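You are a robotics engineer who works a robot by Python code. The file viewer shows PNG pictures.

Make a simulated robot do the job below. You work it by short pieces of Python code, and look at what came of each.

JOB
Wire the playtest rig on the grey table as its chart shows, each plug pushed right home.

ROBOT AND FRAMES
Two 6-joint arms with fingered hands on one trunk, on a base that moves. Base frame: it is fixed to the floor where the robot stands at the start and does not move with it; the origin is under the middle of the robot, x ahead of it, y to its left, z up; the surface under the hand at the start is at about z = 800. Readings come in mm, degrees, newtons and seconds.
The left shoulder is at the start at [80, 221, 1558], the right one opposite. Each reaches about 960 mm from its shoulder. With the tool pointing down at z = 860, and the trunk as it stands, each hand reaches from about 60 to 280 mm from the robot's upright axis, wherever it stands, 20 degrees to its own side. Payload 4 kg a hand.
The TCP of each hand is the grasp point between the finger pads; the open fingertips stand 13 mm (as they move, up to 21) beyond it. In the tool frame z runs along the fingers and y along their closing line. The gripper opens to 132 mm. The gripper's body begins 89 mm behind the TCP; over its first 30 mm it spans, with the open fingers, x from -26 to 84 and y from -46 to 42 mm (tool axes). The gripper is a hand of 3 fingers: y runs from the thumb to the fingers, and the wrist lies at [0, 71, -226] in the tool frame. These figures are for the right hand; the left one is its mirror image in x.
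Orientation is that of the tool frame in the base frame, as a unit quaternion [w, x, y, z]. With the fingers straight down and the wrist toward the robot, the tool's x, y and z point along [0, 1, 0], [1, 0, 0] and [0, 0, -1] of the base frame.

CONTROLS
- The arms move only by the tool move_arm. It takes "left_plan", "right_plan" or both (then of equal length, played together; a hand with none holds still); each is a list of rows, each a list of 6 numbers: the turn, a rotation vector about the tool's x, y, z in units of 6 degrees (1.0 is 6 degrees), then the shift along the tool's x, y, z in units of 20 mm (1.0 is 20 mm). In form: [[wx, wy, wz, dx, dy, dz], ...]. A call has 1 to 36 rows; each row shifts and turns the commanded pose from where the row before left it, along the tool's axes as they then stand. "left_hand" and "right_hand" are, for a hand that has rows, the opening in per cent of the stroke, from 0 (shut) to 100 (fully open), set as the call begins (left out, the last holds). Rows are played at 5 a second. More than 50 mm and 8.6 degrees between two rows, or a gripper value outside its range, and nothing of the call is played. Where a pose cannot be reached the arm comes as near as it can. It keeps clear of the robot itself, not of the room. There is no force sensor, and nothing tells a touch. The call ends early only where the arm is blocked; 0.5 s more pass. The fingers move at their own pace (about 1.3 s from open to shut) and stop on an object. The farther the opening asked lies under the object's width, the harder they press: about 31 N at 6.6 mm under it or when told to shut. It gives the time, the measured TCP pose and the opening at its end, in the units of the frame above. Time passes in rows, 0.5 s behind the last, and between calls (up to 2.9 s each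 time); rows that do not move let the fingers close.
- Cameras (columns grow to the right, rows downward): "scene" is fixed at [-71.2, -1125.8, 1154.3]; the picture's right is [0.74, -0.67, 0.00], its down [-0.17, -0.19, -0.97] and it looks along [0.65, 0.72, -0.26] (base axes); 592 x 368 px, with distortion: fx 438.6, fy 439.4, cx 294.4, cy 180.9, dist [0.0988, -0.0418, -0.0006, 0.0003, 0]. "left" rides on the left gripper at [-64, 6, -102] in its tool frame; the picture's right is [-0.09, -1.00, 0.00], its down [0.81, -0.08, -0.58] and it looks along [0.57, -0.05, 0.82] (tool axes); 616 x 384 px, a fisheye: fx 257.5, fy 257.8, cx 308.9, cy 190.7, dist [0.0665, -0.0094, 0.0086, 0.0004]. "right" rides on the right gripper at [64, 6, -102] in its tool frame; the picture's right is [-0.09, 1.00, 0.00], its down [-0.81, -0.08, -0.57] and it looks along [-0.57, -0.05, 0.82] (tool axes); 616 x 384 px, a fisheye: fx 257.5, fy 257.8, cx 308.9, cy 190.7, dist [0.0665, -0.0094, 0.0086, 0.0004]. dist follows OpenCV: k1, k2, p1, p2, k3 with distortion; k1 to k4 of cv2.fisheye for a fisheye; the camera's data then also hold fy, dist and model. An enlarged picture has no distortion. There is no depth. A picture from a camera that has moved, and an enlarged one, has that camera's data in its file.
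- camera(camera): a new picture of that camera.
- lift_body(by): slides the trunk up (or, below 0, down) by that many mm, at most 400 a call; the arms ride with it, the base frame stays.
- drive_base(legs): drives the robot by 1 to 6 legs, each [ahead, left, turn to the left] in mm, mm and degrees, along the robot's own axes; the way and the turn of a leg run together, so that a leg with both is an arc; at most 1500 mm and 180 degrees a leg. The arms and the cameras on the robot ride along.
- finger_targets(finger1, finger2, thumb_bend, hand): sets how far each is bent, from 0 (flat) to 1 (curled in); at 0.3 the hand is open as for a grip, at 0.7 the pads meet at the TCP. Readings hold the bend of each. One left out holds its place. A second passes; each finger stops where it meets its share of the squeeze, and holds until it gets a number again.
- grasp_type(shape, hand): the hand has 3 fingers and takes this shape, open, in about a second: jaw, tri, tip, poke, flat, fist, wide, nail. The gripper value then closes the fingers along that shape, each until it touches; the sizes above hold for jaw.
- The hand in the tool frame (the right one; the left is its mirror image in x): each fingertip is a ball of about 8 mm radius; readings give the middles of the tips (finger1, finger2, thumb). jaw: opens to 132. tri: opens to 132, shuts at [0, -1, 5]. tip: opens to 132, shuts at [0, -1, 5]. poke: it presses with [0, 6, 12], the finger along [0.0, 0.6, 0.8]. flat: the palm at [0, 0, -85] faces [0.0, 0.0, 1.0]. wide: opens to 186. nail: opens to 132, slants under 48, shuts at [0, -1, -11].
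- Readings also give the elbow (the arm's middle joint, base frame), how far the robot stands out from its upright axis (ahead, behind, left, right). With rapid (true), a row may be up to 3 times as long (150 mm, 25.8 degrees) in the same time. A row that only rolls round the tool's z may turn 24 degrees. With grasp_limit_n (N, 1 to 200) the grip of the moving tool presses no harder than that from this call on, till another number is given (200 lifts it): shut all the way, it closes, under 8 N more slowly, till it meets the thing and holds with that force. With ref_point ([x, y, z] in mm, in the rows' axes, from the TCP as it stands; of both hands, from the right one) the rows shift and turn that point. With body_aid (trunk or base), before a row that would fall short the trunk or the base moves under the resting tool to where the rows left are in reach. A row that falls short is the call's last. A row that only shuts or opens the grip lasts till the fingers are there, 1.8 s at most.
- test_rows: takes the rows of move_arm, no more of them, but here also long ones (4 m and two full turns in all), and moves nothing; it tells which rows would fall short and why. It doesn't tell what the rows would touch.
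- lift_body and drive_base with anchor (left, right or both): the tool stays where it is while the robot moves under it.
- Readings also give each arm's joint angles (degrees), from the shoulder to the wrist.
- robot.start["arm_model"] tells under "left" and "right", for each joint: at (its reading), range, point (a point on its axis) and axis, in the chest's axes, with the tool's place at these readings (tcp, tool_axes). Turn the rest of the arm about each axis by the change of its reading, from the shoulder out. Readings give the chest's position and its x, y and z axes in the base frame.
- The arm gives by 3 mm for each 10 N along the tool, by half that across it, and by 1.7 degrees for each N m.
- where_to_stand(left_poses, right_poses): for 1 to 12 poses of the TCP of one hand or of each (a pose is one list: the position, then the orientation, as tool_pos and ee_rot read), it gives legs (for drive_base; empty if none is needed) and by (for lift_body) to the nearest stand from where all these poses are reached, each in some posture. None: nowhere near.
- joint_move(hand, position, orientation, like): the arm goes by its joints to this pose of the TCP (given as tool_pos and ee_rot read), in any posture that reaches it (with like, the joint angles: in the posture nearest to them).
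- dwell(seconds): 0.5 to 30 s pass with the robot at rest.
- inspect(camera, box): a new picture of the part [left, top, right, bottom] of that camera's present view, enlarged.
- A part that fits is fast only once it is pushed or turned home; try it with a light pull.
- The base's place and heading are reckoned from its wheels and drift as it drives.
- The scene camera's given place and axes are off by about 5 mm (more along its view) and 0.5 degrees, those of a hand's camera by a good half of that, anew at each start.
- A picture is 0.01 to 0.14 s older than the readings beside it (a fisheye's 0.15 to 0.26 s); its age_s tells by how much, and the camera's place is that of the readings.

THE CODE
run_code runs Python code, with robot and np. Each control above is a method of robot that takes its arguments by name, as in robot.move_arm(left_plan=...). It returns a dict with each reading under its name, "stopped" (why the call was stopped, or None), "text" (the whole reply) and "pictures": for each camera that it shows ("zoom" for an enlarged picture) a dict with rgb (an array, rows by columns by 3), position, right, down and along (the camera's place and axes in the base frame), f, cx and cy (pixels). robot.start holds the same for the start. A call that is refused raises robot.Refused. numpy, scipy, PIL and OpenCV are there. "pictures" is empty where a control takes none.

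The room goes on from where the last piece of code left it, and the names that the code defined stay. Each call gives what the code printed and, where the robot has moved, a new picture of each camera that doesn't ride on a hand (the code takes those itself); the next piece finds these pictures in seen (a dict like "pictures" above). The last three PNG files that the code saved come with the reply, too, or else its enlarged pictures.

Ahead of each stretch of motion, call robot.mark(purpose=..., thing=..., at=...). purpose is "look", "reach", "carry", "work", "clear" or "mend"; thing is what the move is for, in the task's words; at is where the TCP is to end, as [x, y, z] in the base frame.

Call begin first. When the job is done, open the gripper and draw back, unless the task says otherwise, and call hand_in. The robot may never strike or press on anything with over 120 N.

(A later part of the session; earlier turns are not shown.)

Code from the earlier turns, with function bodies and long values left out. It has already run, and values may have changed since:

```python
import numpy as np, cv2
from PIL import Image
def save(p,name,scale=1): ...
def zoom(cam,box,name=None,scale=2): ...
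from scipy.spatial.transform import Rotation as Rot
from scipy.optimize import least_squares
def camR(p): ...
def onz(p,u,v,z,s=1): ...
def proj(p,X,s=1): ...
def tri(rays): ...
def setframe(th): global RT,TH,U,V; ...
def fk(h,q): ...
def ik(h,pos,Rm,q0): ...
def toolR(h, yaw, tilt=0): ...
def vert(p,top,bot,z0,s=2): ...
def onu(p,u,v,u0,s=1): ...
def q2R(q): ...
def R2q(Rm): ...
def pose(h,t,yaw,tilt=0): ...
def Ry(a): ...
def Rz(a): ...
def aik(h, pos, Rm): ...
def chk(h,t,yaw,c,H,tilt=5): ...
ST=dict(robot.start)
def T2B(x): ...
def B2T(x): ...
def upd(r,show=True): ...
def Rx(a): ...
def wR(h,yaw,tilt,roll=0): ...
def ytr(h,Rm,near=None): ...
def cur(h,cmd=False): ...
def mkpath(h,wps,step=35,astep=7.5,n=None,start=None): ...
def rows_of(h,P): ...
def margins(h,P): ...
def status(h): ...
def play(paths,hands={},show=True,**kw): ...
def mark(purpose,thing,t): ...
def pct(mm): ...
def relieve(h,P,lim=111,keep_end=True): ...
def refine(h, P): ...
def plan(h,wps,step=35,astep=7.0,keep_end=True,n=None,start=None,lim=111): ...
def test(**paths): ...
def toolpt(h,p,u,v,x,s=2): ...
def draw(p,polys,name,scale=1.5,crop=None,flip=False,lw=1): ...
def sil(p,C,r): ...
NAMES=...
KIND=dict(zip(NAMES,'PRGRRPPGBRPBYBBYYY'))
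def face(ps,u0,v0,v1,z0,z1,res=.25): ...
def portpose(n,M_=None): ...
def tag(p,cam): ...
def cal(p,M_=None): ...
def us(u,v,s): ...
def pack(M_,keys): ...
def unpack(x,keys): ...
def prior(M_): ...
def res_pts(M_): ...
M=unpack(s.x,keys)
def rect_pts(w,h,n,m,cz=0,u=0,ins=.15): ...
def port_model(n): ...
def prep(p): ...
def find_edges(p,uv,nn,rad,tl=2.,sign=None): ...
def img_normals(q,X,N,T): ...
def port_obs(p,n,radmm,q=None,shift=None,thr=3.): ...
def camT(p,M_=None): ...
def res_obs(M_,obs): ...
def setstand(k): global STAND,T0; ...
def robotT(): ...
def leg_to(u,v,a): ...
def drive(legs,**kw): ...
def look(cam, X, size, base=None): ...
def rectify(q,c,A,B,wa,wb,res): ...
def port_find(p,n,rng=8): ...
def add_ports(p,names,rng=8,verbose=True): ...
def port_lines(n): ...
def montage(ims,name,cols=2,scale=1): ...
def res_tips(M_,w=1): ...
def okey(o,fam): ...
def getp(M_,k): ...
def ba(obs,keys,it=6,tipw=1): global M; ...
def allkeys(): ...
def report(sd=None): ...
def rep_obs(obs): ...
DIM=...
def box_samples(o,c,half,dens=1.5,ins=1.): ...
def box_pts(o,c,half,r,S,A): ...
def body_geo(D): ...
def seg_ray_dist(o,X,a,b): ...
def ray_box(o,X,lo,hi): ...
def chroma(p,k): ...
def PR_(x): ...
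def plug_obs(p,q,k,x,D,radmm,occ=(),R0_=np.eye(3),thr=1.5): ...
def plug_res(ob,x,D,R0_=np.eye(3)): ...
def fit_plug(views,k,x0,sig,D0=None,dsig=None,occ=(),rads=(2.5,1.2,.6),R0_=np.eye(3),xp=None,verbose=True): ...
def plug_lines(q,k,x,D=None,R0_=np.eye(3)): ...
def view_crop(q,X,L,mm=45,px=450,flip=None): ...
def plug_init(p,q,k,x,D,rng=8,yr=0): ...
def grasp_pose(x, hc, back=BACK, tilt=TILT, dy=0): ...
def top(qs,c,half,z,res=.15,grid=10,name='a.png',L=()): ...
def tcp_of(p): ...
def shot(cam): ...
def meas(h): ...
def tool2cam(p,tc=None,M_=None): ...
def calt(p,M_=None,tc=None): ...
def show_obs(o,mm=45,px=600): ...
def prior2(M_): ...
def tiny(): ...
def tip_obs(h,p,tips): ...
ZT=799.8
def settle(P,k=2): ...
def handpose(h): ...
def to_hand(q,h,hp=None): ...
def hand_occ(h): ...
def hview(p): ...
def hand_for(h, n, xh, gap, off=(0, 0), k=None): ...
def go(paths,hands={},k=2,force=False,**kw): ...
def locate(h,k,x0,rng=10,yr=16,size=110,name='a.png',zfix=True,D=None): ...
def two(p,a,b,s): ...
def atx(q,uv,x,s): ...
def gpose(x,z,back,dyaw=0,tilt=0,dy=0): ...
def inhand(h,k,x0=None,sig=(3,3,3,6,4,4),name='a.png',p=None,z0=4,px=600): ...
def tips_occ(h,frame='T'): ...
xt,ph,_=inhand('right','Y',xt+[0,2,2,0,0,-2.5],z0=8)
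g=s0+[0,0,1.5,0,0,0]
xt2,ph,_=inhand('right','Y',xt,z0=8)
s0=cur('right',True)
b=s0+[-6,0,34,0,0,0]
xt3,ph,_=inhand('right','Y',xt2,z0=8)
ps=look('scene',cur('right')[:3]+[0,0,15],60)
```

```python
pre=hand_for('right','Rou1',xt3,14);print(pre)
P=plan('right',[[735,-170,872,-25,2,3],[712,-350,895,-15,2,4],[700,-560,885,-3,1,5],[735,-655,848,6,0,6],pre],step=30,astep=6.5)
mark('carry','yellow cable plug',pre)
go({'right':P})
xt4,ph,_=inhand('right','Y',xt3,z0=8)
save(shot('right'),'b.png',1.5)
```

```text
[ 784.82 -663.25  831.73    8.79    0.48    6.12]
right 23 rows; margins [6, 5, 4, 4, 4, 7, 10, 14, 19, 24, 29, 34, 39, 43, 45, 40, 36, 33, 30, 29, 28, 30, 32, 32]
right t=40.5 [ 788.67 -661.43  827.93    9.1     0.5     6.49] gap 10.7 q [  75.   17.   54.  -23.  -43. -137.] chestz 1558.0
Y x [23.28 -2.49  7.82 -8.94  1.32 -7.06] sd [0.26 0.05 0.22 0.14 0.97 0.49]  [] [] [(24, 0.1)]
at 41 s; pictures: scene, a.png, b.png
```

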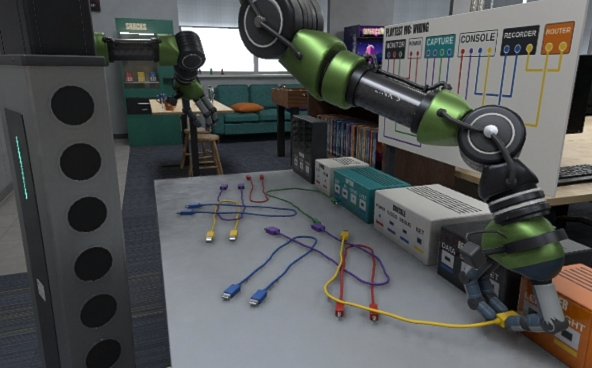

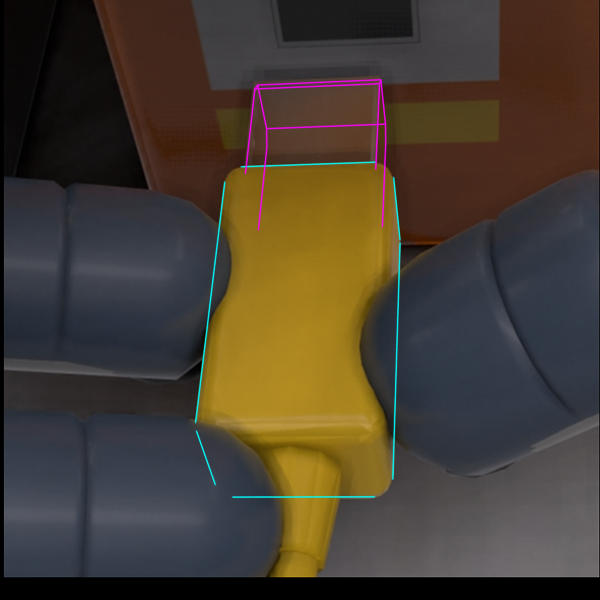

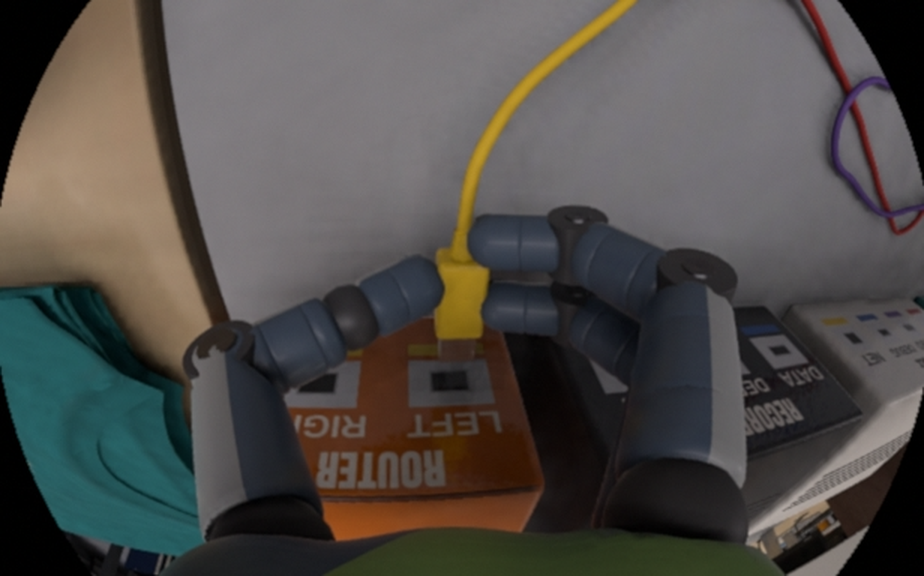

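```python
PN=np.array([.5,.5,.5,.08,.08,.08])
def shift_cam(q,e):
    Q=Rot.from_rotvec(np.radians(e[3:])).as_matrix();c=q['position']+q['along']*120;q=dict(q)
    q.update(position=c+Q@(q['position']-c)+e[:3],right=Q@q['right'],down=Q@q['down'],along=Q@q['along']);return q
def port_res(q,o):
    c,Rb=portpose(o['n']);X=o['X']+o['N']*M['dim'][o['part']][:,None];X[o['part']==2,0]+=M['dim'][3]
    return ((proj(q,c+X@Rb.T)-o['m'])*o['nn']).sum(1)
def visible(q,n,occ,plugx=None,k=None,margin=6):
    c,Rb=portpose(n);X,N,part=port_model(n);W=c+X@Rb.T;uv=proj(q,W);h,w=q['rgb'].shape[:2]
    ok=(uv[:,0]>margin)&(uv[:,0]<w-margin)&(uv[:,1]>margin)&(uv[:,1]<h-margin)&((W-q['position'])@q['along']>0)
    return ok&unocc(q,W,occ,plugx,k)
def unocc(q,W,occ,plugx=None,k=None):
    ok=np.ones(len(W),bool)
    for a,b,r in occ:
        e,tb=seg_ray_dist(q['position'],W,a,b);ok&=~((e<r)&(tb<0))
    pl=[(plugx,k)] if plugx is not None else []
    for m in DONE:
        c,Rb=portpose(m);pl.append((np.r_[c,0,0,0],KIND[m]))
    for x,kk in pl:
        D=DIM[kk];Rp=PR_(x);o=Rp.T@(q['position']-x[:3]);Xl=(W-x[:3])@Rp
        ok&=~ray_box(o,Xl,np.array([-D[0]-1,-D[1]/2-1,-D[2]/2-1]),np.array([1,D[1]/2+1,D[2]/2+1]))&~ray_box(o,Xl,np.array([0,-D[5]/2-1,-D[6]/2-1]),np.array([D[4]+1,D[5]/2+1,D[6]/2+1]))
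    return ok
DONE=[]
def finger_caps(h):
    P_,Rm=meas(h);tp=np.array(ST[h+'_fingertips']);out=[]
    for i,t in enumerate(tp):
        if i<2: ch=[t,t+[0,21,-9],t+[0,39,-37],np.array([t[0],36,-88])];rs=[9,10.5,11.5]
        else: ch=[t,t+[0,-19,-11],t+[0,-45,-27],np.array([0,-36,-88])];rs=[9,11,12.5]
        ch=[B2T(P_+Rm@c) for c in ch];out+=[(ch[j],ch[j+1],rs[j]) for j in range(3)]
    return out
def get_obs(p,q,n,rad,occ,x,k):
    o=port_obs(p,n,rad,q=q);c,Rb=portpose(n);ok=unocc(q,c+o['X']@Rb.T,occ,x,k) if len(o['X']) else np.zeros(0,bool)
    return {kk:(v[ok] if kk not in('p','n') else v) for kk,v in o.items()}
def h2t(hp,xh):
    P_,Hm=hp;Rp=Hm@PR_(xh);y,pp,r=Rot.from_matrix(Rp).as_euler('ZYX',degrees=True);return np.r_[P_+Hm@xh[:3],y,-pp,r]
def t2h(hp,x):
    P_,Hm=hp;Rp=Hm.T@PR_(x);y,pp,r=Rot.from_matrix(Rp).as_euler('ZYX',degrees=True);return np.r_[Hm.T@(x[:3]-P_),y,-pp,r]
def localize(h,n,xh=None,k=None,pics=None,keep=True):
    hp=handpose(h);occ=finger_caps(h);x=h2t(hp,xh) if xh is not None else None
    pw=look(h,portpose(n)[0],400);pics=(pics or [])+[pw];e=np.zeros(6)
    for p in pics: p['pid']=pics[0]['pid']
    i=NAMES.index(n);cand=NAMES[max(0,i-3):i+4]
    d,_=port_find(pics[0],n,5);e[:3]=-d
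    for rad in(1.5,.8,.5):
        obs=[];xx=None if x is None else np.r_[x[:3]+e[:3],x[3:]];oc=[(a+e[:3],b+e[:3],r) for a,b,r in occ]
        for p in pics:
            q=shift_cam(cal(p),e)
            for m in cand:
                if visible(q,m,oc,xx,k).sum()>=8:
                    o=get_obs(p,q,m,rad,oc,xx,k)
                    if len(o['X'])>=6: obs.append(o)
        qs={id(p):cal(p) for p in pics}
        def f(z):
            qq={i_:shift_cam(q,z) for i_,q in qs.items()}
            r=np.concatenate([port_res(qq[id(o['p'])],o)/np.maximum(.5,o['sc']*(rad*.15 if o['n'][:3]==n[:3] else .3)) for o in obs]);r=np.sign(r)*np.sqrt(np.log1p(r*r))
            return np.r_[r,z/[3,3,3,.2,.2,.2]]
        s=least_squares(f,e);e=s.x
    sd=np.sqrt(np.diag(np.linalg.inv(s.jac.T@s.jac)))
    print('loc',e,'sd',sd[:3],[(o['n'],len(o['X']),round(float(np.median(np.abs(port_res(shift_cam(cal(o['p']),e),o)))),2)) for o in obs])
    if keep: NEWOBS.extend([o for o in obs if np.median(np.abs(port_res(shift_cam(cal(o['p']),e),o)))<.5 and len(o['X'])>=12])
    return e
NEWOBS=[]
def scene_view(n,X,occ,x,k):
    p=look('scene',X,80);q=cal(p);i=NAMES.index(n);sh=np.zeros(2)
    obs=[get_obs(p,q,m,.8,occ,x,k) for m in NAMES[max(0,i-2):i+3] if visible(q,m,occ,x,k).sum()>=8];obs=[o for o in obs if len(o['X'])>5]
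    if obs:
        r0=np.concatenate([port_res(q,o) for o in obs]);nn=np.vstack([o['nn'] for o in obs])
        sh=least_squares(lambda z:np.r_[r0+nn@z,z*.5],sh,loss='cauchy',f_scale=.4).x
    q['cx']+=sh[0];q['cy']+=sh[1];return p,q,sh
def measure(h,n,xh,name='a.png',use_scene=True,mm=56):
    k=KIND[n];hp=handpose(h);x=h2t(hp,xh);c,Rb=portpose(n)
    p=look(h,x[:3]+PR_(x)[:,0]*(2+.25*np.clip(c[0]-x[0]-DIM[k][4],0,20)),150)
    xh,_=fit_plug([(p,hview(p))],k,xh,np.array([3,3,3,6,4,4.]),occ=hand_occ(h),rads=(2,1,.5),verbose=False)
    e=localize(h,n,xh,k,[p]);q=shift_cam(cal(p),e);qh=hview(p)
    Hm=camR(q)@camR(qh).T;hp=(q['position']-Hm@qh['position'],Hm);x1=h2t(hp,xh)
    occ=[(a+e[:3],b+e[:3],r) for a,b,r in finger_caps(h)]
    ps,qs,sh=scene_view(n,x1[:3]+[5,0,0],occ,x1,k)
    views=[(p,q)]+([(ps,qs)] if use_scene else [])
    x,_=fit_plug(views,k,x1,np.array([2,2,2,4,2,3.]),occ=[(a,b,r-.3) for a,b,r in occ],rads=(1,.5))
    def rel(x): return Rb.T@(x[:3]+PR_(x)[:,0]*DIM[k][4]-c)
    print('tip-port (hand cam only)',rel(x1),x1[3:],' both',rel(x),x[3:],'front gap %.2f'%((c-x[:3])@Rb[:,0]),'scene shift',sh)
    xh=t2h(hp,x);print('in hand',xh,'gap',ST[h+'_finger_gap'])
    ctr=x[:3]+PR_(x)[:,0]*3
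    montage([view_crop(qq,ctr,plug_lines(qq,k,x)+port_lines(n),mm,520) for qq in(q,qs)],name)
    return dict(x=x,xh=xh,hp=hp,rel=rel(x),e=e,p=p,q=q,ps=ps,qs=qs)
m1=measure('right','Rou1',xt4)
```

```text
loc [-0.2   0.2  -0.27 -0.04 -0.03 -0.03] sd [0.09 0.04 0.09] [('Rou1', 31, 0.26), ('Rou2', 8, 0.16), ('Rec1', 23, 0.05), ('Rou1', 32, 0.15), ('Rou2', 22, 0.16)]
Y x [ 810.89 -661.1   836.68   -0.17    2.54    0.35] sd [0.11 0.05 0.13 0.22 0.86 0.47]  [] [] [(19, 0.22), (10, 0.34)]
tip-port (hand cam only) [-9.78  2.03 -3.7 ] [-0.21  1.67 -0.95]  both [-10.99   1.85  -2.09] [-0.17  2.54  0.35] front gap 22.98 scene shift [0.53 1.13]
in hand [22.24 -2.37  9.15 -8.91  3.04 -6.1 ] gap 10.7
at 41 s; pictures: a.png
```

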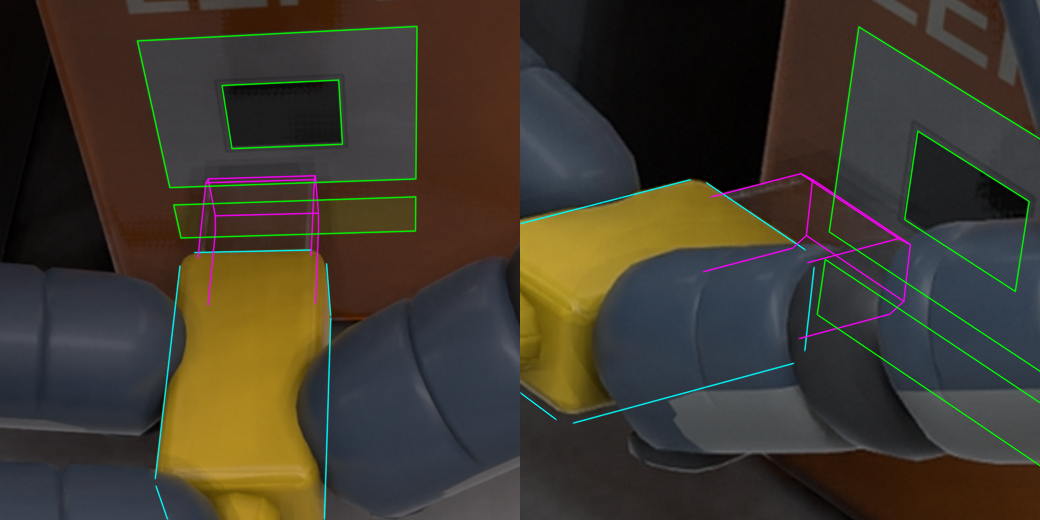

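```python
occ=[(a+m1['e'][:3],b+m1['e'][:3],r-1.) for a,b,r in finger_caps('right')]
xx,D=fit_plug([(m1['p'],m1['q']),(m1['ps'],m1['qs'])],'Y',m1['x'],np.array([2,2,2,4,2,3.]),dsig=np.array([.5,.5,.7,.5]),occ=occ,rads=(1.2,.7,.5))
ims=[]
for p,q in[(m1['p'],m1['q']),(m1['ps'],m1['qs'])]:
    ctr=xx[:3]-[8,0,0];im=view_crop(q,ctr,plug_lines(q,'Y',xx,D),52,650,flip=False).copy();o=plug_obs(p,q,'Y',xx,D,.6,occ)
    uv=proj(q,ctr)[0];s=650/(52*q['f']/np.linalg.norm(ctr-q['position']))
    for m in o['m']: cv2.circle(im,tuple(int(round(a)) for a in (m-uv)*s+325),2,(255,0,0),-1)
    ims.append(im)
montage(ims,'a.png')
```

```text
Y x [ 810.63 -661.18  836.99   -0.15    1.45   -0.76] sd [0.13 0.06 0.13 0.27 0.44 0.54] D [27.66 14.8  11.73  1.72] [0.21 0.12 0.36 0.39] [(20, 0.07), (16, 0.12)]
at 41 s; pictures: a.png
```

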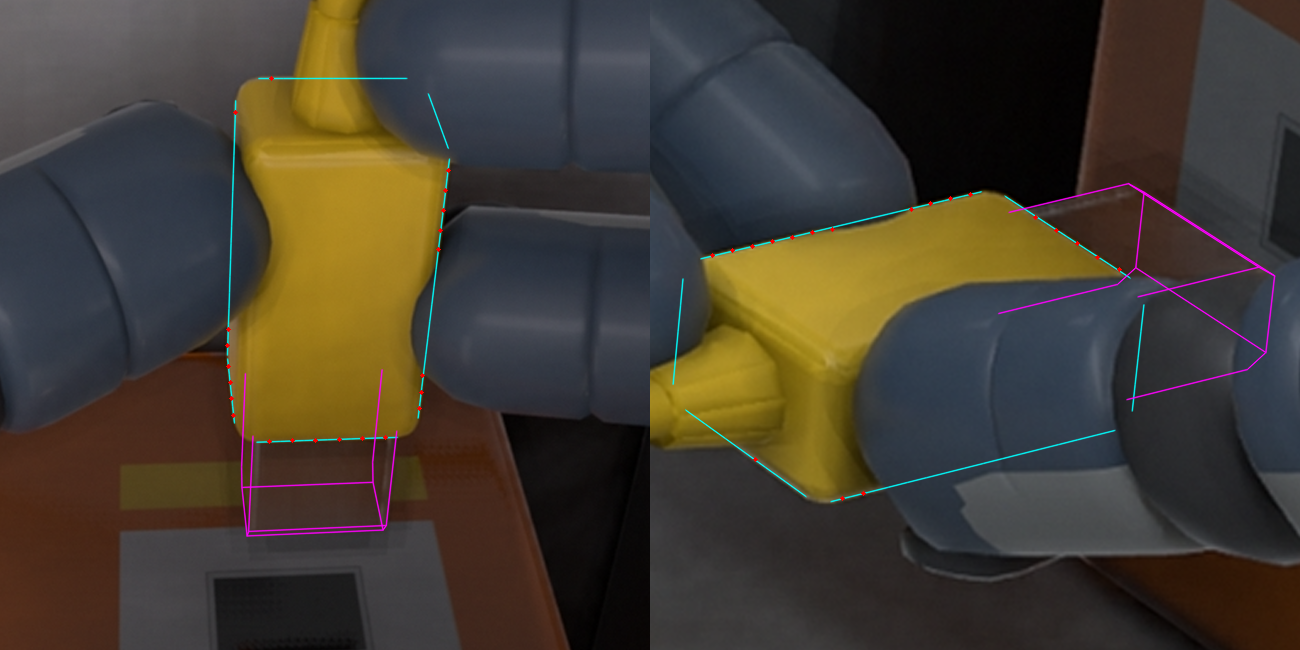

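```python
DIM['Y'][:4]=[27.7,14.8,11.7,1.7];DIM['Y'][6]=8
def hp2w(h,hp): return np.r_[hp[0],ytr(h,RT@hp[1]@toolR(h,0,0),0)]
def to_gap(h,n,m,gaps,off=(0,0),hands={},k=2,**kw):
    s0=hp2w(h,m['hp']);P=np.array([s0]+[hand_for(h,n,m['xh'],g,off) for g in gaps])
    c0=cur(h,True);P=P-s0+c0
    return play({h:settle(refine(h,P),k)},hands,**kw)
m1['xh']=t2h(m1['hp'],xx)
mark('work','yellow plug into ROUTER LEFT',hand_for('right','Rou1',m1['xh'],-12))
to_gap('right','Rou1',m1,[6,2.5])
m2=measure('right','Rou1',m1['xh'])
```

```text
right t=41.4 [ 796.2  -665.78  831.9     8.94   -0.86    7.13] gap 10.7 q [  74.   19.   52.  -24.  -44. -136.] chestz 1557.9
loc [-0.97  2.25  0.03 -0.02 -0.2  -0.14] sd [0.13 0.03 0.12] [('Rou1', 28, 0.2), ('Rec1', 37, 0.06), ('Rou1', 27, 0.19), ('Rou2', 8, 0.11)]
Y x [ 817.69 -663.54  840.74   -0.3     0.09   -0.37] sd [0.07 0.04 0.1  0.16 0.3  0.41]  [] [] [(21, 0.08), (15, 0.18)]
tip-port (hand cam only) [-4.13 -0.62  1.51] [-0.37  0.48 -0.6 ]  both [-4.18 -0.62  1.46] [-0.3   0.09 -0.37] front gap 16.18 scene shift [0.92 1.35]
in hand [22.06 -2.35  9.44 -9.06  1.87 -7.26] gap 10.7
at 41 s; pictures: scene, a.png
```

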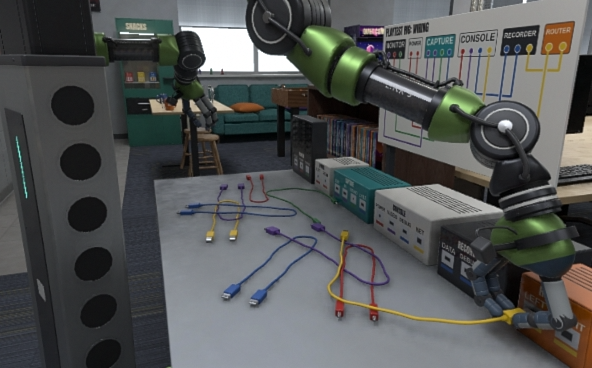

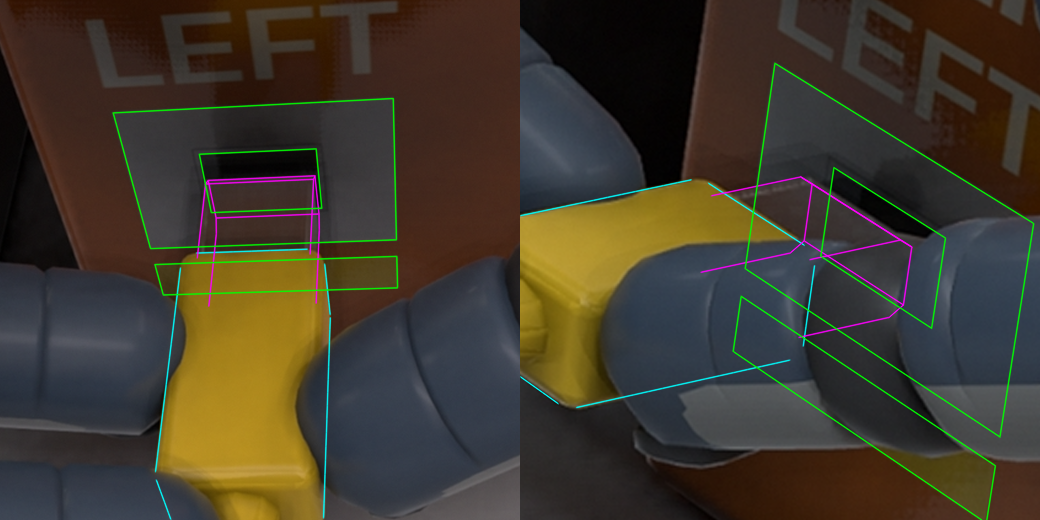

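```python
upd(robot.dwell(seconds=0.5));status('right');NEWOBS.clear()
m2=measure('right','Rou1',m2['xh'])
```

```text
right t=41.9 [ 796.22 -665.8   831.92    8.94   -0.84    7.12] gap 10.7 q [  74.   19.   52.  -24.  -44. -136.] chestz 1557.9
loc [-0.81  2.27  0.23 -0.02 -0.16 -0.12] sd [0.14 0.04 0.13] [('Rou1', 27, 0.22), ('Rec1', 39, 0.07), ('Rou1', 25, 0.22), ('Rou2', 7, 0.27)]
Y x [ 817.96 -663.52  840.87   -0.33    0.24   -0.61] sd [0.07 0.04 0.09 0.15 0.3  0.41]  [] [] [(21, 0.06), (17, 0.13)]
tip-port (hand cam only) [-3.95 -0.6   1.73] [-0.34  0.48 -0.66]  both [-3.91 -0.6   1.62] [-0.33  0.24 -0.61] front gap 15.91 scene shift [0.92 1.23]
in hand [22.15 -2.37  9.37 -9.07  2.03 -7.49] gap 10.7
at 42 s; pictures: scene, a.png
```

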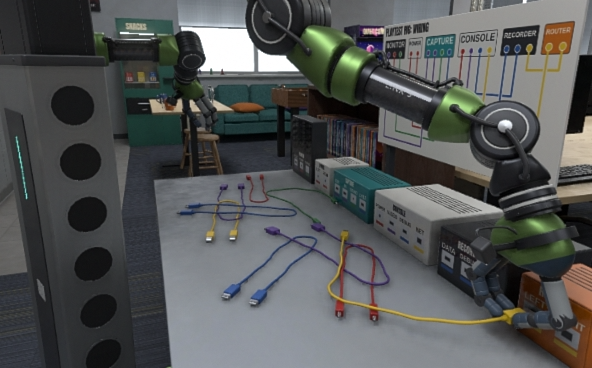

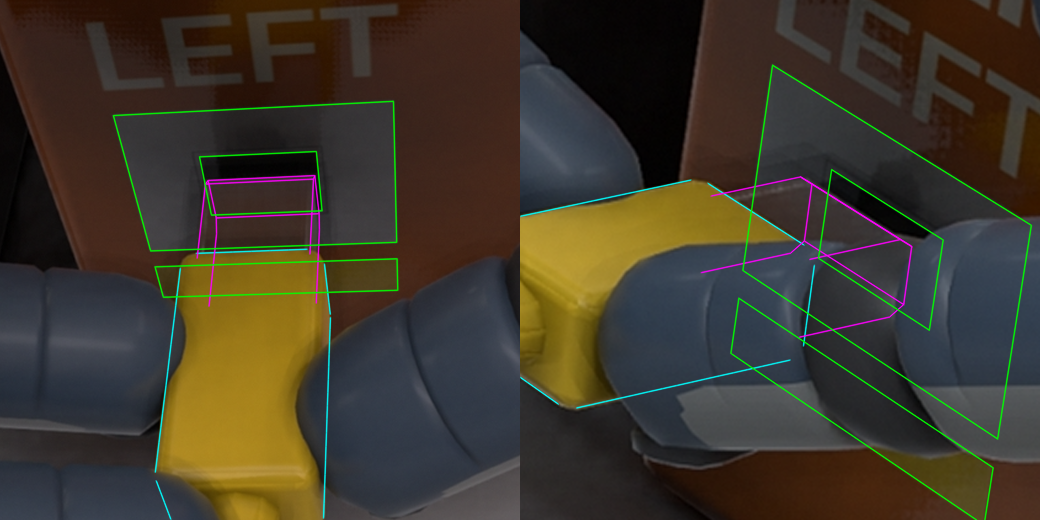

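```python
def settle(P,k=4): return np.vstack([P]+[P[-1:]]*k)
to_gap('right','Rou1',m2,[1.2],k=4)
m3=measure('right','Rou1',m2['xh'])
```

```text
right t=43.0 [ 798.17 -663.71  831.73    9.57   -0.95    8.03] gap 10.7 q [  74.   20.   50.  -24.  -44. -137.] chestz 1558.0
loc [-0.38  0.58 -1.08 -0.06 -0.13 -0.11] sd [0.13 0.03 0.12] [('Rou1', 24, 0.11), ('Rec1', 33, 0.08), ('Rou1', 20, 0.24)]
Y x [ 820.19 -663.01  839.45    0.47   -0.35    0.27] sd [0.07 0.04 0.08 0.15 0.26 0.42]  [] [] [(20, 0.09), (18, 0.11)]
tip-port (hand cam only) [-1.52  0.06  0.09] [0.31 0.32 0.07]  both [-1.68  0.08  0.07] [ 0.47 -0.35  0.27] front gap 13.68 scene shift [0.72 1.24]
in hand [21.97 -2.32  9.53 -8.97  1.71 -7.46] gap 10.7
at 43 s; pictures: scene, a.png
```

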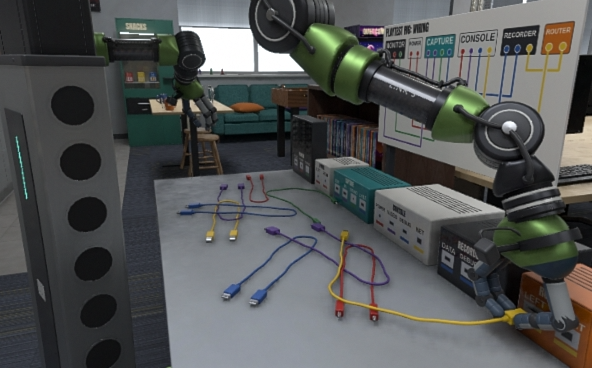

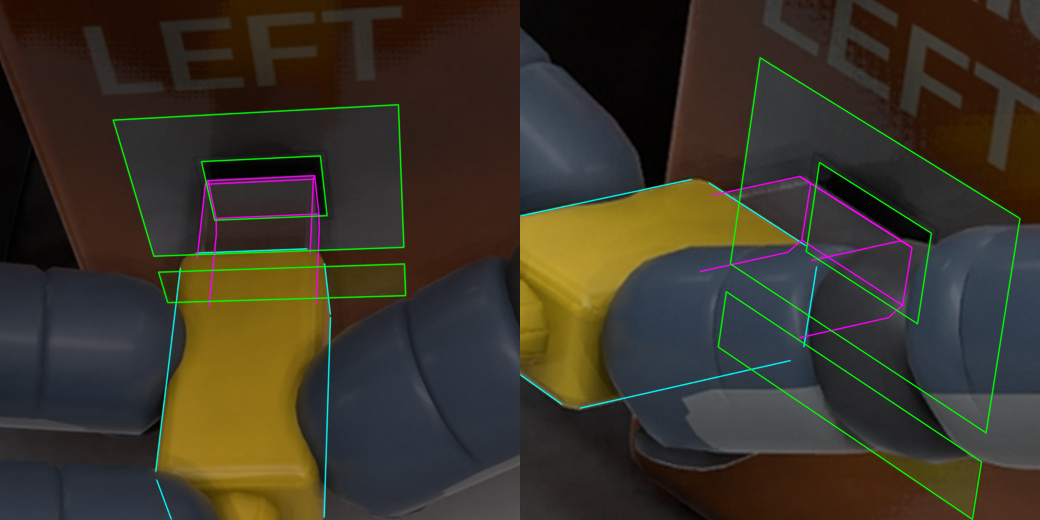

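```python
to_gap('right','Rou1',m3,[-1,-3.5,-6.5,-9],k=4)
m4=measure('right','Rou1',m3['xh'])
p=look('right',m4['x'][:3]+[-10,-30,10],330);save(p,'b.png',1.2)
```

```text
right t=44.7 [ 804.65 -662.92  829.23    9.14   -0.56    7.94] gap 10.7 q [  73.   21.   48.  -24.  -44. -135.] chestz 1557.3
loc [ 0.14  0.72 -0.25 -0.02 -0.12 -0.2 ] sd [0.14 0.04 0.14] [('Rou1', 15, 0.11), ('Rec1', 34, 0.09), ('Rou1', 20, 0.19)]
Y x [ 827.04 -662.69  838.8    -1.24    2.97   -0.64] sd [0.1  0.04 0.12 0.16 0.36 0.4 ]  [] [] [(21, 0.1), (18, 0.07)]
tip-port (hand cam only) [ 4.74 -0.04  0.69] [-1.28  3.38 -0.19]  both [5.15 0.03 0.13] [-1.24  2.97 -0.64] front gap 6.83 scene shift [0.78 1.11]
in hand [21.8  -2.58 10.46 -9.71  4.78 -8.35] gap 10.7
at 45 s; pictures: scene, a.png, b.png
```

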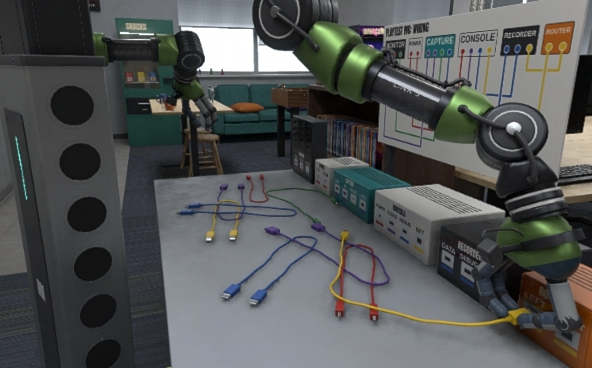

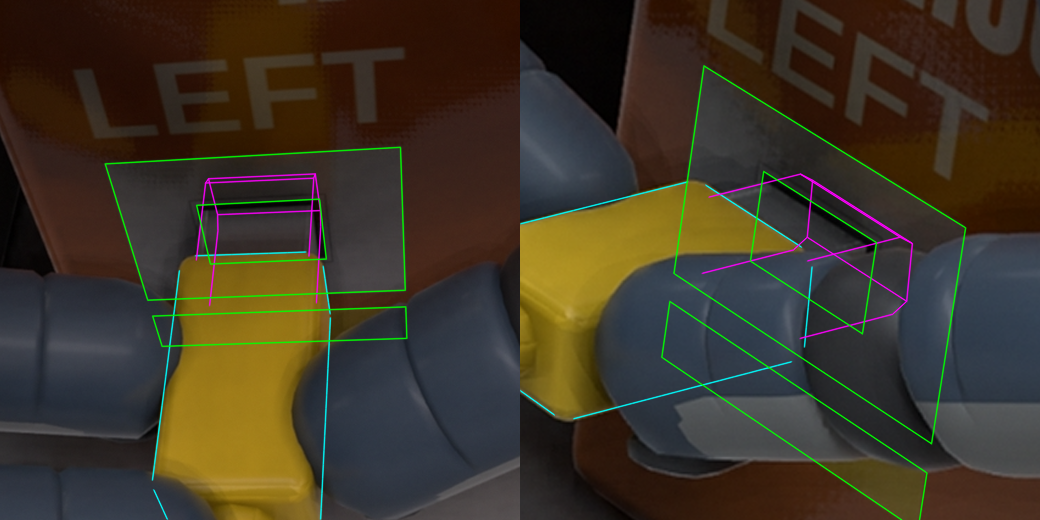

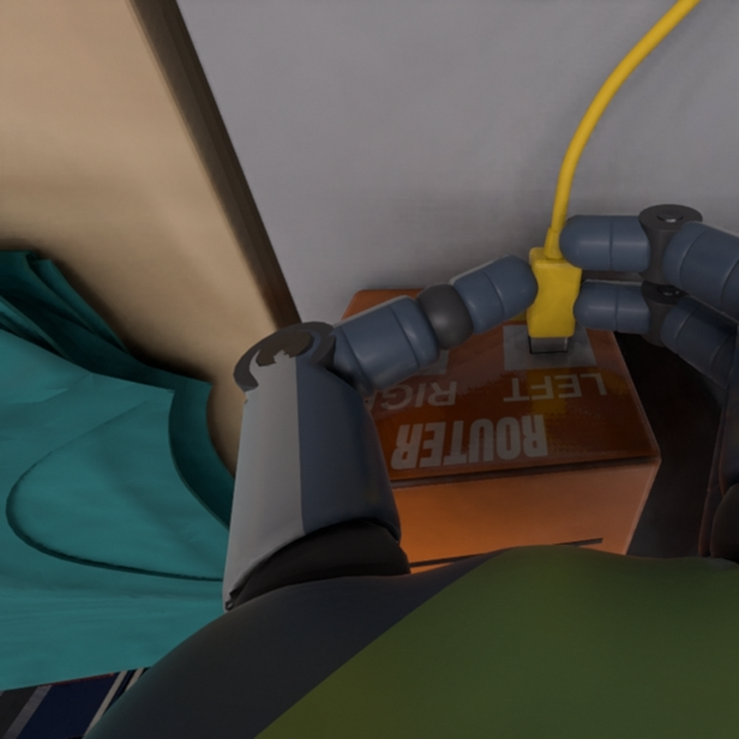

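```python
q=calt(p);P_,Hm=m4['hp'];Hh=toolR('right',0,0)
for xx_ in(10,11.5,13):
    t=atx(q,(283,347),xx_,1.2);f=t*[-1,1,1];print(t,P_+Hm@Hh@f, P_+Hm@Hh@(f+[0,-10,0]))
print(portpose('Rou1')[0]);print(hp2w('right',m3['hp']),hp2w('right',m4['hp']),cur('right',True));print(ST['right_fingertips'],ST['chest position'],ST['chest axes'],ST['robot x, y, heading'])
ps=look('scene',m4['x'][:3]+[0,-20,30],130);save(ps,'a.png',1.6)
```

```text
[ 10.   -57.3  -46.53] [ 824.88 -722.94  867.1 ] [ 826.42 -732.72  865.73]
[ 11.5  -55.45 -48.22] [ 826.12 -721.12  869.03] [ 827.66 -730.91  867.65]
[ 13.   -53.6  -49.92] [ 827.37 -719.3   870.95] [ 828.91 -729.09  869.57]
[ 833.87 -662.98  839.3 ]
[ 797.8  -663.12  830.64    9.48   -0.83    7.95] [ 804.8  -662.18  828.97    8.96   -0.45    7.9 ] [ 806.74 -664.39  832.84    8.78   -0.67    7.43]
[[12.3, 11.4, -12.1], [-11.4, 13.2, -11.6], [0.5, -12.4, -13.6]] [264.6, -223.2, 1557.3] [[1.0, 0.0047, 0.0003], [-0.0047, 1.0, 0.0006], [-0.0003, -0.0006, 1.0]] [262.8, -222.2, 0.1]
at 45 s; pictures: a.png
```

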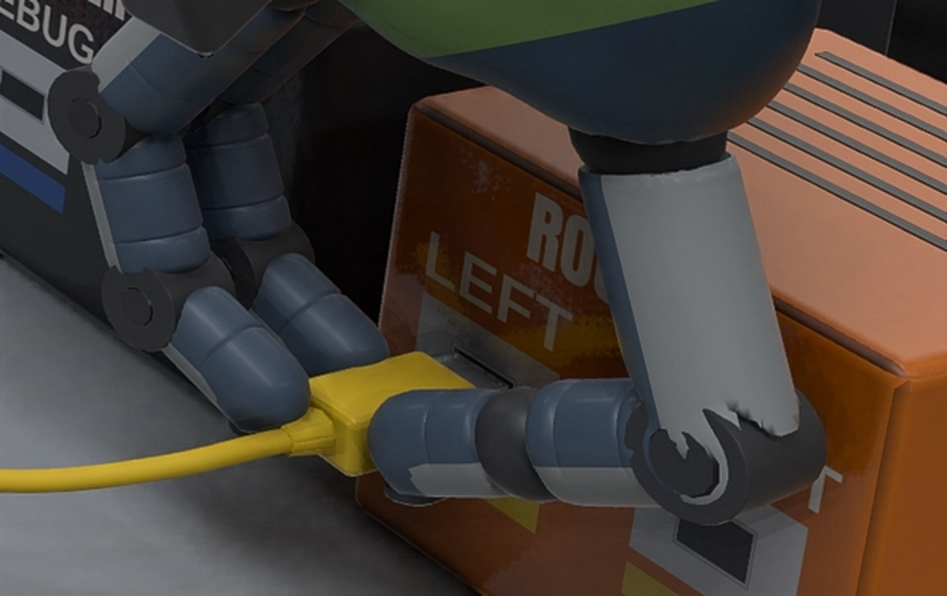

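```python
s0=cur('right',True)
P=np.array([s0,s0+[0,0,1.5,-.5,0,0],s0+[2.5,-.3,1.8,-1,0,0],s0+[5,-.5,1.9,-1.5,0,0],s0+[7,-.6,2,-2,0,0]])
play({'right':settle(P)},{'right':0},grasp_limit_n=20)
m5=measure('right','Rou1',m4['xh']);print(hp2w('right',m5['hp']),cur('right',True))
```

```text
right t=46.4 [ 812.4  -663.54  829.22    7.32   -0.56    7.79] gap 10.3 q [  72.   22.   46.  -26.  -44. -131.] chestz 1557.3
loc [-0.81  0.91  0.59  0.11 -0.04 -0.11] sd [0.31 0.09 0.32] [('Rou1', 6, 0.07), ('Rec1', 26, 0.06), ('Rec2', 8, 0.04), ('Rou1', 13, 0.11)]
Y x [ 833.41 -663.01  839.3    -1.15    1.64   -2.37] sd [0.08 0.04 0.09 0.19 0.29 0.48]  [] [] [(19, 0.1), (16, 0.11)]
tip-port (hand cam only) [11.59 -0.28  0.45] [-1.24  2.18 -2.29]  both [11.53 -0.27  0.34] [-1.15  1.64 -2.37] front gap 0.46 scene shift [0.33 0.91]
in hand [ 21.5   -1.81  10.03  -8.07   3.26 -10.12] gap 10.3
[ 811.6  -662.6   829.8     7.22   -0.5     7.9 ] [ 813.74 -664.99  834.84    6.78   -0.67    7.43]
at 46 s; pictures: scene, a.png
```

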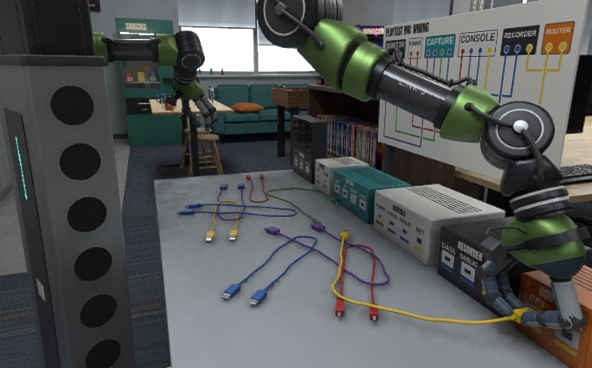

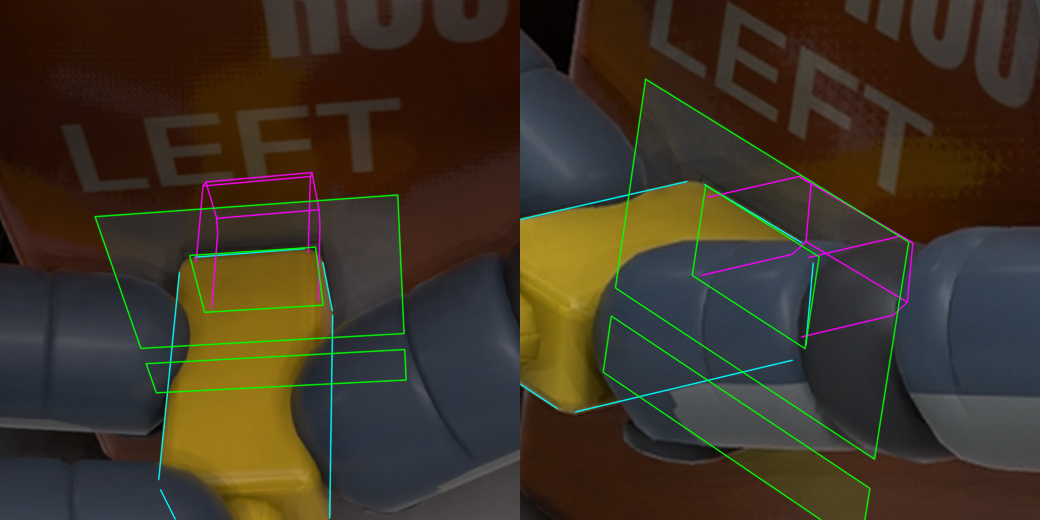

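```python
s0=cur('right',True)
play({'right':settle(np.array([s0,s0+[2,0,.3,0,0,0]]))})
m6=measure('right','Rou1',m5['xh']);print(hp2w('right',m6['hp']),cur('right',True))
```

```text
right t=47.5 [ 811.76 -663.44  831.74    7.24   -0.54    7.87] gap 10.3 q [  72.   22.   46.  -26.  -44. -131.] chestz 1557.7
loc [ 0.05  0.87 -1.02 -0.01 -0.01 -0.11] sd [0.21 0.05 0.22] [('Rou1', 10, 0.04), ('Rec1', 28, 0.04), ('Rec2', 6, 0.14), ('Rou1', 10, 0.17)]
Y x [ 833.6  -663.06  839.47   -1.31    0.69   -2.97] sd [0.08 0.05 0.09 0.17 0.29 0.45]  [] [] [(18, 0.1), (17, 0.12)]
tip-port (hand cam only) [11.56 -0.35  0.62] [-1.27  1.03 -2.94]  both [11.72 -0.36  0.31] [-1.31  0.69 -2.97] front gap 0.28 scene shift [0.12 0.81]
in hand [ 21.46  -1.97   9.3   -8.27   2.36 -10.68] gap 10.3
[ 811.82 -662.56  830.72    7.13   -0.53    7.86] [ 815.74 -664.99  835.14    6.78   -0.67    7.43]
at 48 s; pictures: scene, a.png
```

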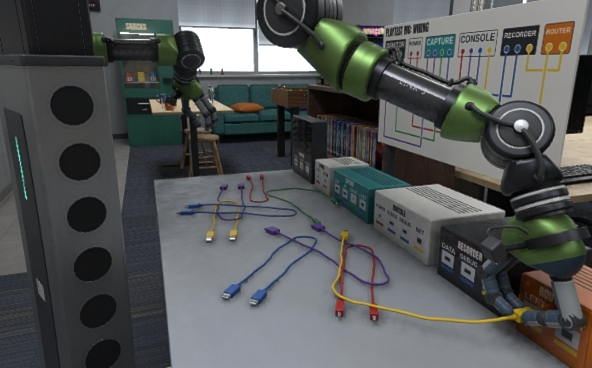

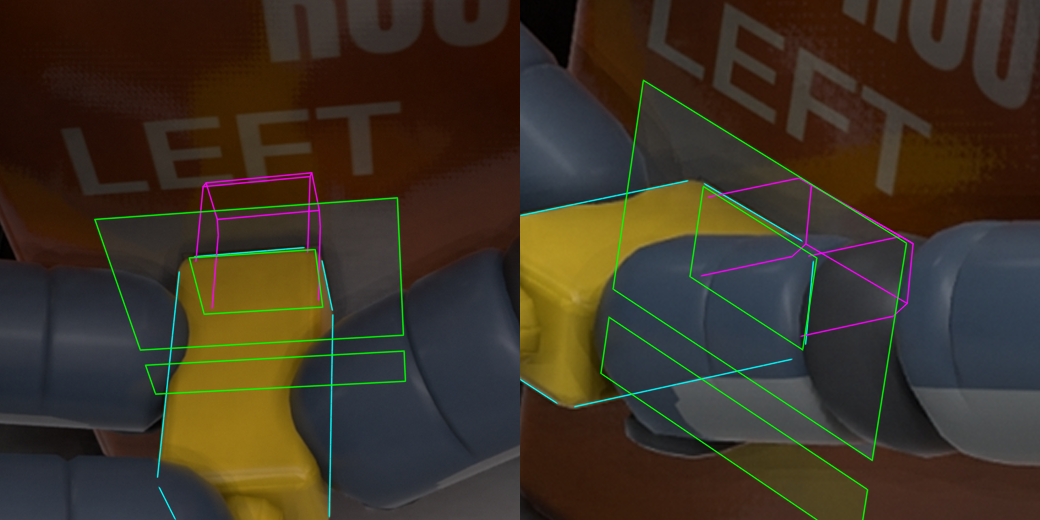

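```python
s0=cur('right',True)
play({'right':settle(np.array([s0,s0+[-3.5,.4,-1.3,0,0,0],s0+[-6.5,.8,-2.3,0,0,0]]))})
m7=measure('right','Rou1',m6['xh']);print(hp2w('right',m7['hp']),cur('right',True))
def overview(name='b.png',u=(400,860),v=(-780,370),extra=[]):
    ps=[tag(robot.camera(camera='scene')['pictures']['scene'],'scene')]+[tag(zoom('scene',b),'scene') for b in([150,215,400,368],[330,215,592,368],[160,160,380,270],[225,160,345,225])]
    us_=np.arange(u[1],u[0],-.8);vs=np.arange(v[1],v[0],-.8);UU,VV=np.meshgrid(us_,vs,indexing='ij')
    X=np.stack([UU.ravel(),VV.ravel(),np.full(UU.size,803.)],1);out=np.zeros(UU.shape+(3,),np.uint8)
    for p in [cal(p) for p in ps]+extra:
        uv=proj(p,X).astype(np.float32).reshape(UU.shape+(2,));h,w=p['rgb'].shape[:2]
        ok=(uv[...,0]>=0)&(uv[...,0]<=w-1)&(uv[...,1]>=0)&(uv[...,1]<=h-1)
        out[ok]=cv2.remap(np.ascontiguousarray(p['rgb']).astype(np.uint8),uv[...,0],uv[...,1],cv2.INTER_CUBIC)[ok]
    for a in np.arange(np.ceil(u[0]/50)*50,u[1],50):
        y=int(round((u[1]-a)/.8));out[y:y+1]=out[y:y+1]*.85+38;cv2.putText(out,str(int(a)),(2,y-2),0,.4,(255,255,0),1)
    for a in np.arange(np.ceil(v[0]/50)*50,v[1],50):
        xx=int(round((v[1]-a)/.8));out[:,xx:xx+1]=out[:,xx:xx+1]*.85+38;cv2.putText(out,str(int(a)),(xx+2,out.shape[0]-4),0,.4,(255,255,0),1)
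    Image.fromarray(out).save(name);return ps
ov=overview()
```

```text
right t=48.8 [ 811.73 -663.41  830.77    6.83   -0.41    7.74] gap 10.2 q [  73.   22.   46.  -26.  -44. -131.] chestz 1557.5
loc [-0.46  0.71 -0.86 -0.   -0.03 -0.09] sd [0.21 0.05 0.22] [('Rou1', 10, 0.07), ('Rec1', 26, 0.07), ('Rec2', 12, 0.07), ('Rou1', 13, 0.13)]
Y x [ 833.57 -663.09  839.3    -0.89    1.98   -2.87] sd [0.07 0.04 0.08 0.16 0.3  0.42]  [] [] [(21, 0.12), (17, 0.13)]
tip-port (hand cam only) [11.74 -0.32  0.54] [-1.    2.57 -3.06]  both [11.69 -0.3   0.42] [-0.89  1.98 -2.87] front gap 0.30 scene shift [0.28 0.91]
in hand [ 22.03  -1.73   9.86  -7.31   3.37 -10.49] gap 10.2
[ 811.27 -662.69  829.91    6.75   -0.38    7.73] [ 809.24 -664.19  832.84    6.78   -0.67    7.43]
at 49 s; pictures: scene, a.png, b.png
```

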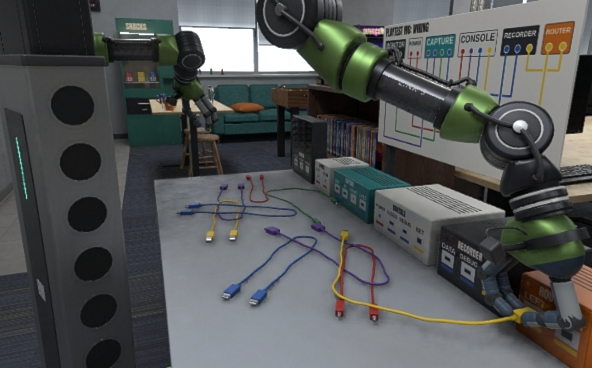

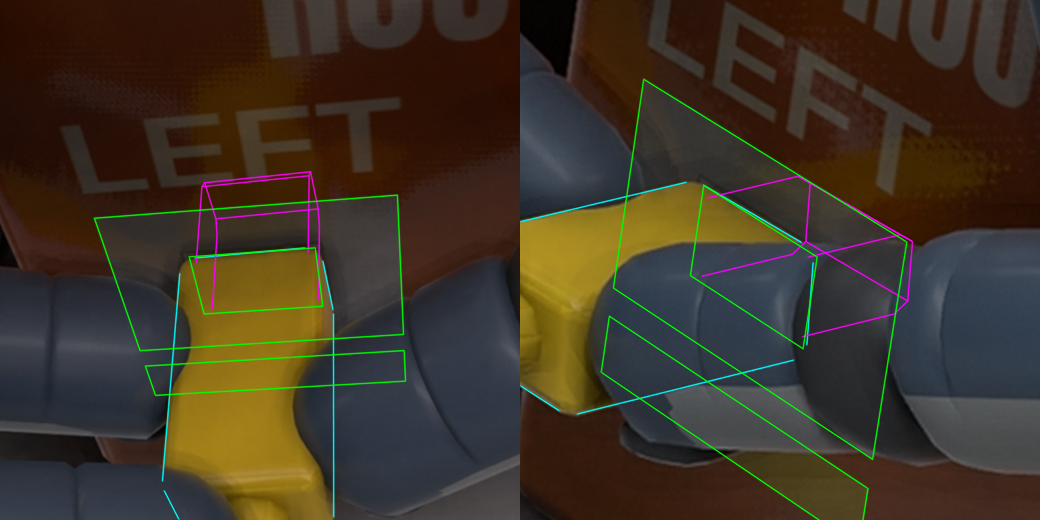

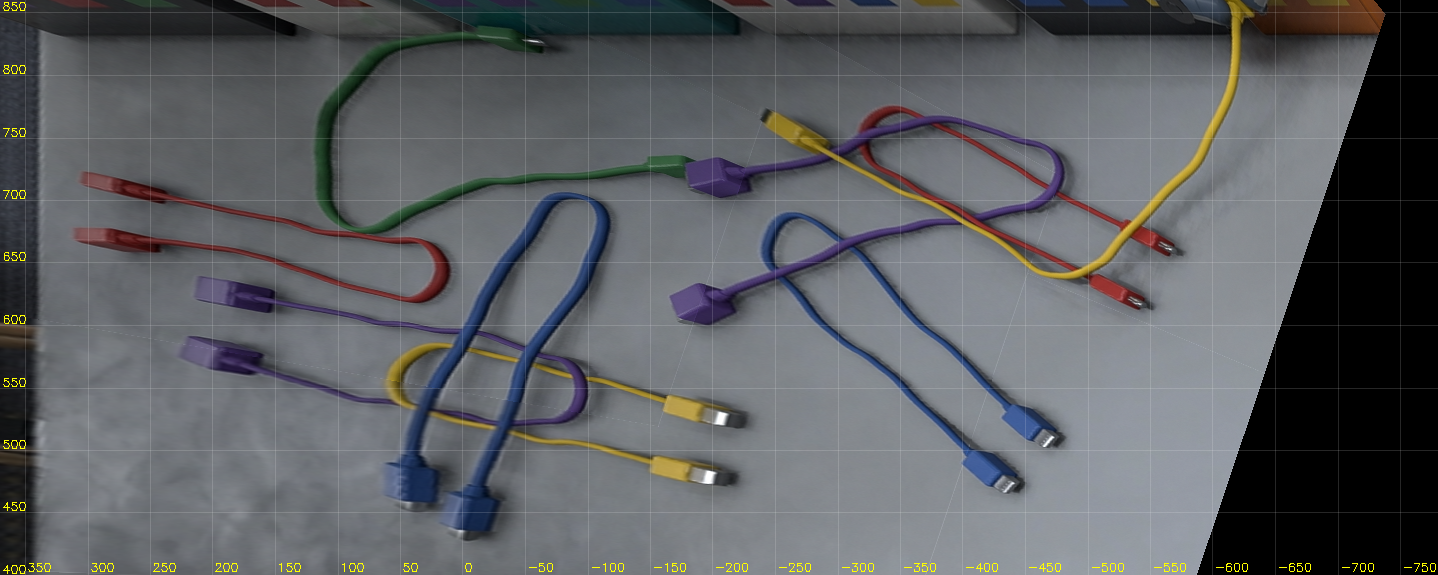

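```python
DONE.append('Rou1')
def scene_locate(k,x0,rng=14,yr=20,name='c.png'):
    x0=np.array([x0[0],x0[1],ZT+DIM[k][2]/2,x0[2],0,0.]);p=look('scene',x0[:3],80);q=cal(p)
    x,_=fit_plug([(p,q)],k,plug_init(p,q,k,x0,DIM[k],rng,yr),np.array([6,6,.3,12,1.,1.]),rads=(2,1,.6))
    if name: Image.fromarray(view_crop(q,x[:3]-PR_(x)[:,0]*10,plug_lines(q,k,x),90,400)).save(name)
    return x
SG={'right':1,'left':-1}
def gpose(h,x,z,back=20,dyaw=7,tilt=0,dy=0):
    d=Rz(x[3]);c=x[:3]-d[:,0]*back+d[:,1]*dy;return np.array([c[0],c[1],z,x[3]+SG[h]*dyaw,tilt,SG[h]*2.3])
def leave(h,wps,k=4,step=34,astep=7,open_mm=None,up=30,**kw):
    # let go, rise clear of the plug, and travel on
    s0=cur(h,True);s1=s0+[-1.5,0,1,0,0,0]
    P=plan(h,[s0+[-6,0,16,0,0,0],s0+[-16,0,up+10,0,0,0]]+list(wps),step=step,astep=astep,start=s1)
    P=np.vstack([s0,s0,s0+[-.3,0,0,0,0,0],s1,s1+(P[1]-s1)*.4,P[1:]])
    return go({h:P},{h:pct(open_mm or 25)},k=k,**kw)
xb=scene_locate('Y',[762,-252,60])
hov=gpose('right',xb,826)
mark('reach','other yellow plug',hov)
leave('right',[[760,-480,885,35,0,3],hov+[0,-25,25,-6,0,0],hov])
xb,_=locate('right','Y',xb,6,8)
def show_grasp(h,x,g,gap,name='b.png',half=60):
    p=look(h,x[:3]-PR_(x)[:,0]*20,230);d=Rz(g[3]);s_=SG[h];y=gap/2+8
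    top([cal(shot(h)),cal(p)],g[:2],half,ZT+2,res=.2,name=name,L=[(g[:3]+d@[a,b,0],8,(255,255,0)) for a,b in((12,s_*y),(-12,s_*y),(0,-s_*y))])
show_grasp('right',xb,gpose('right',xb,0),25)
```

```text
Y x [ 756.92 -263.45  805.54   58.53   -0.51    0.03] sd [0.39 0.77 0.3  0.33 0.89 0.71]  [] [] [(23, 0.21)]
right 15 rows; margins [35, 34, 33, 28, 25, 22, 20, 19, 18, 19, 22, 25, 29, 33, 34, 34]
right t=55.0 [ 748.19 -282.63  825.53   65.68    0.44    2.52] gap 26.3 q [  23.  -23.   94.  -24.  -39. -140.] chestz 1559.1
Y x [ 756.66 -264.39  806.96   58.54   -1.66   -0.57] sd [0.09 0.15 0.22 0.12 0.74 0.32]  [] [] [(42, 0.12)]
at 55 s; pictures: scene, c.png, a.png, b.png
```

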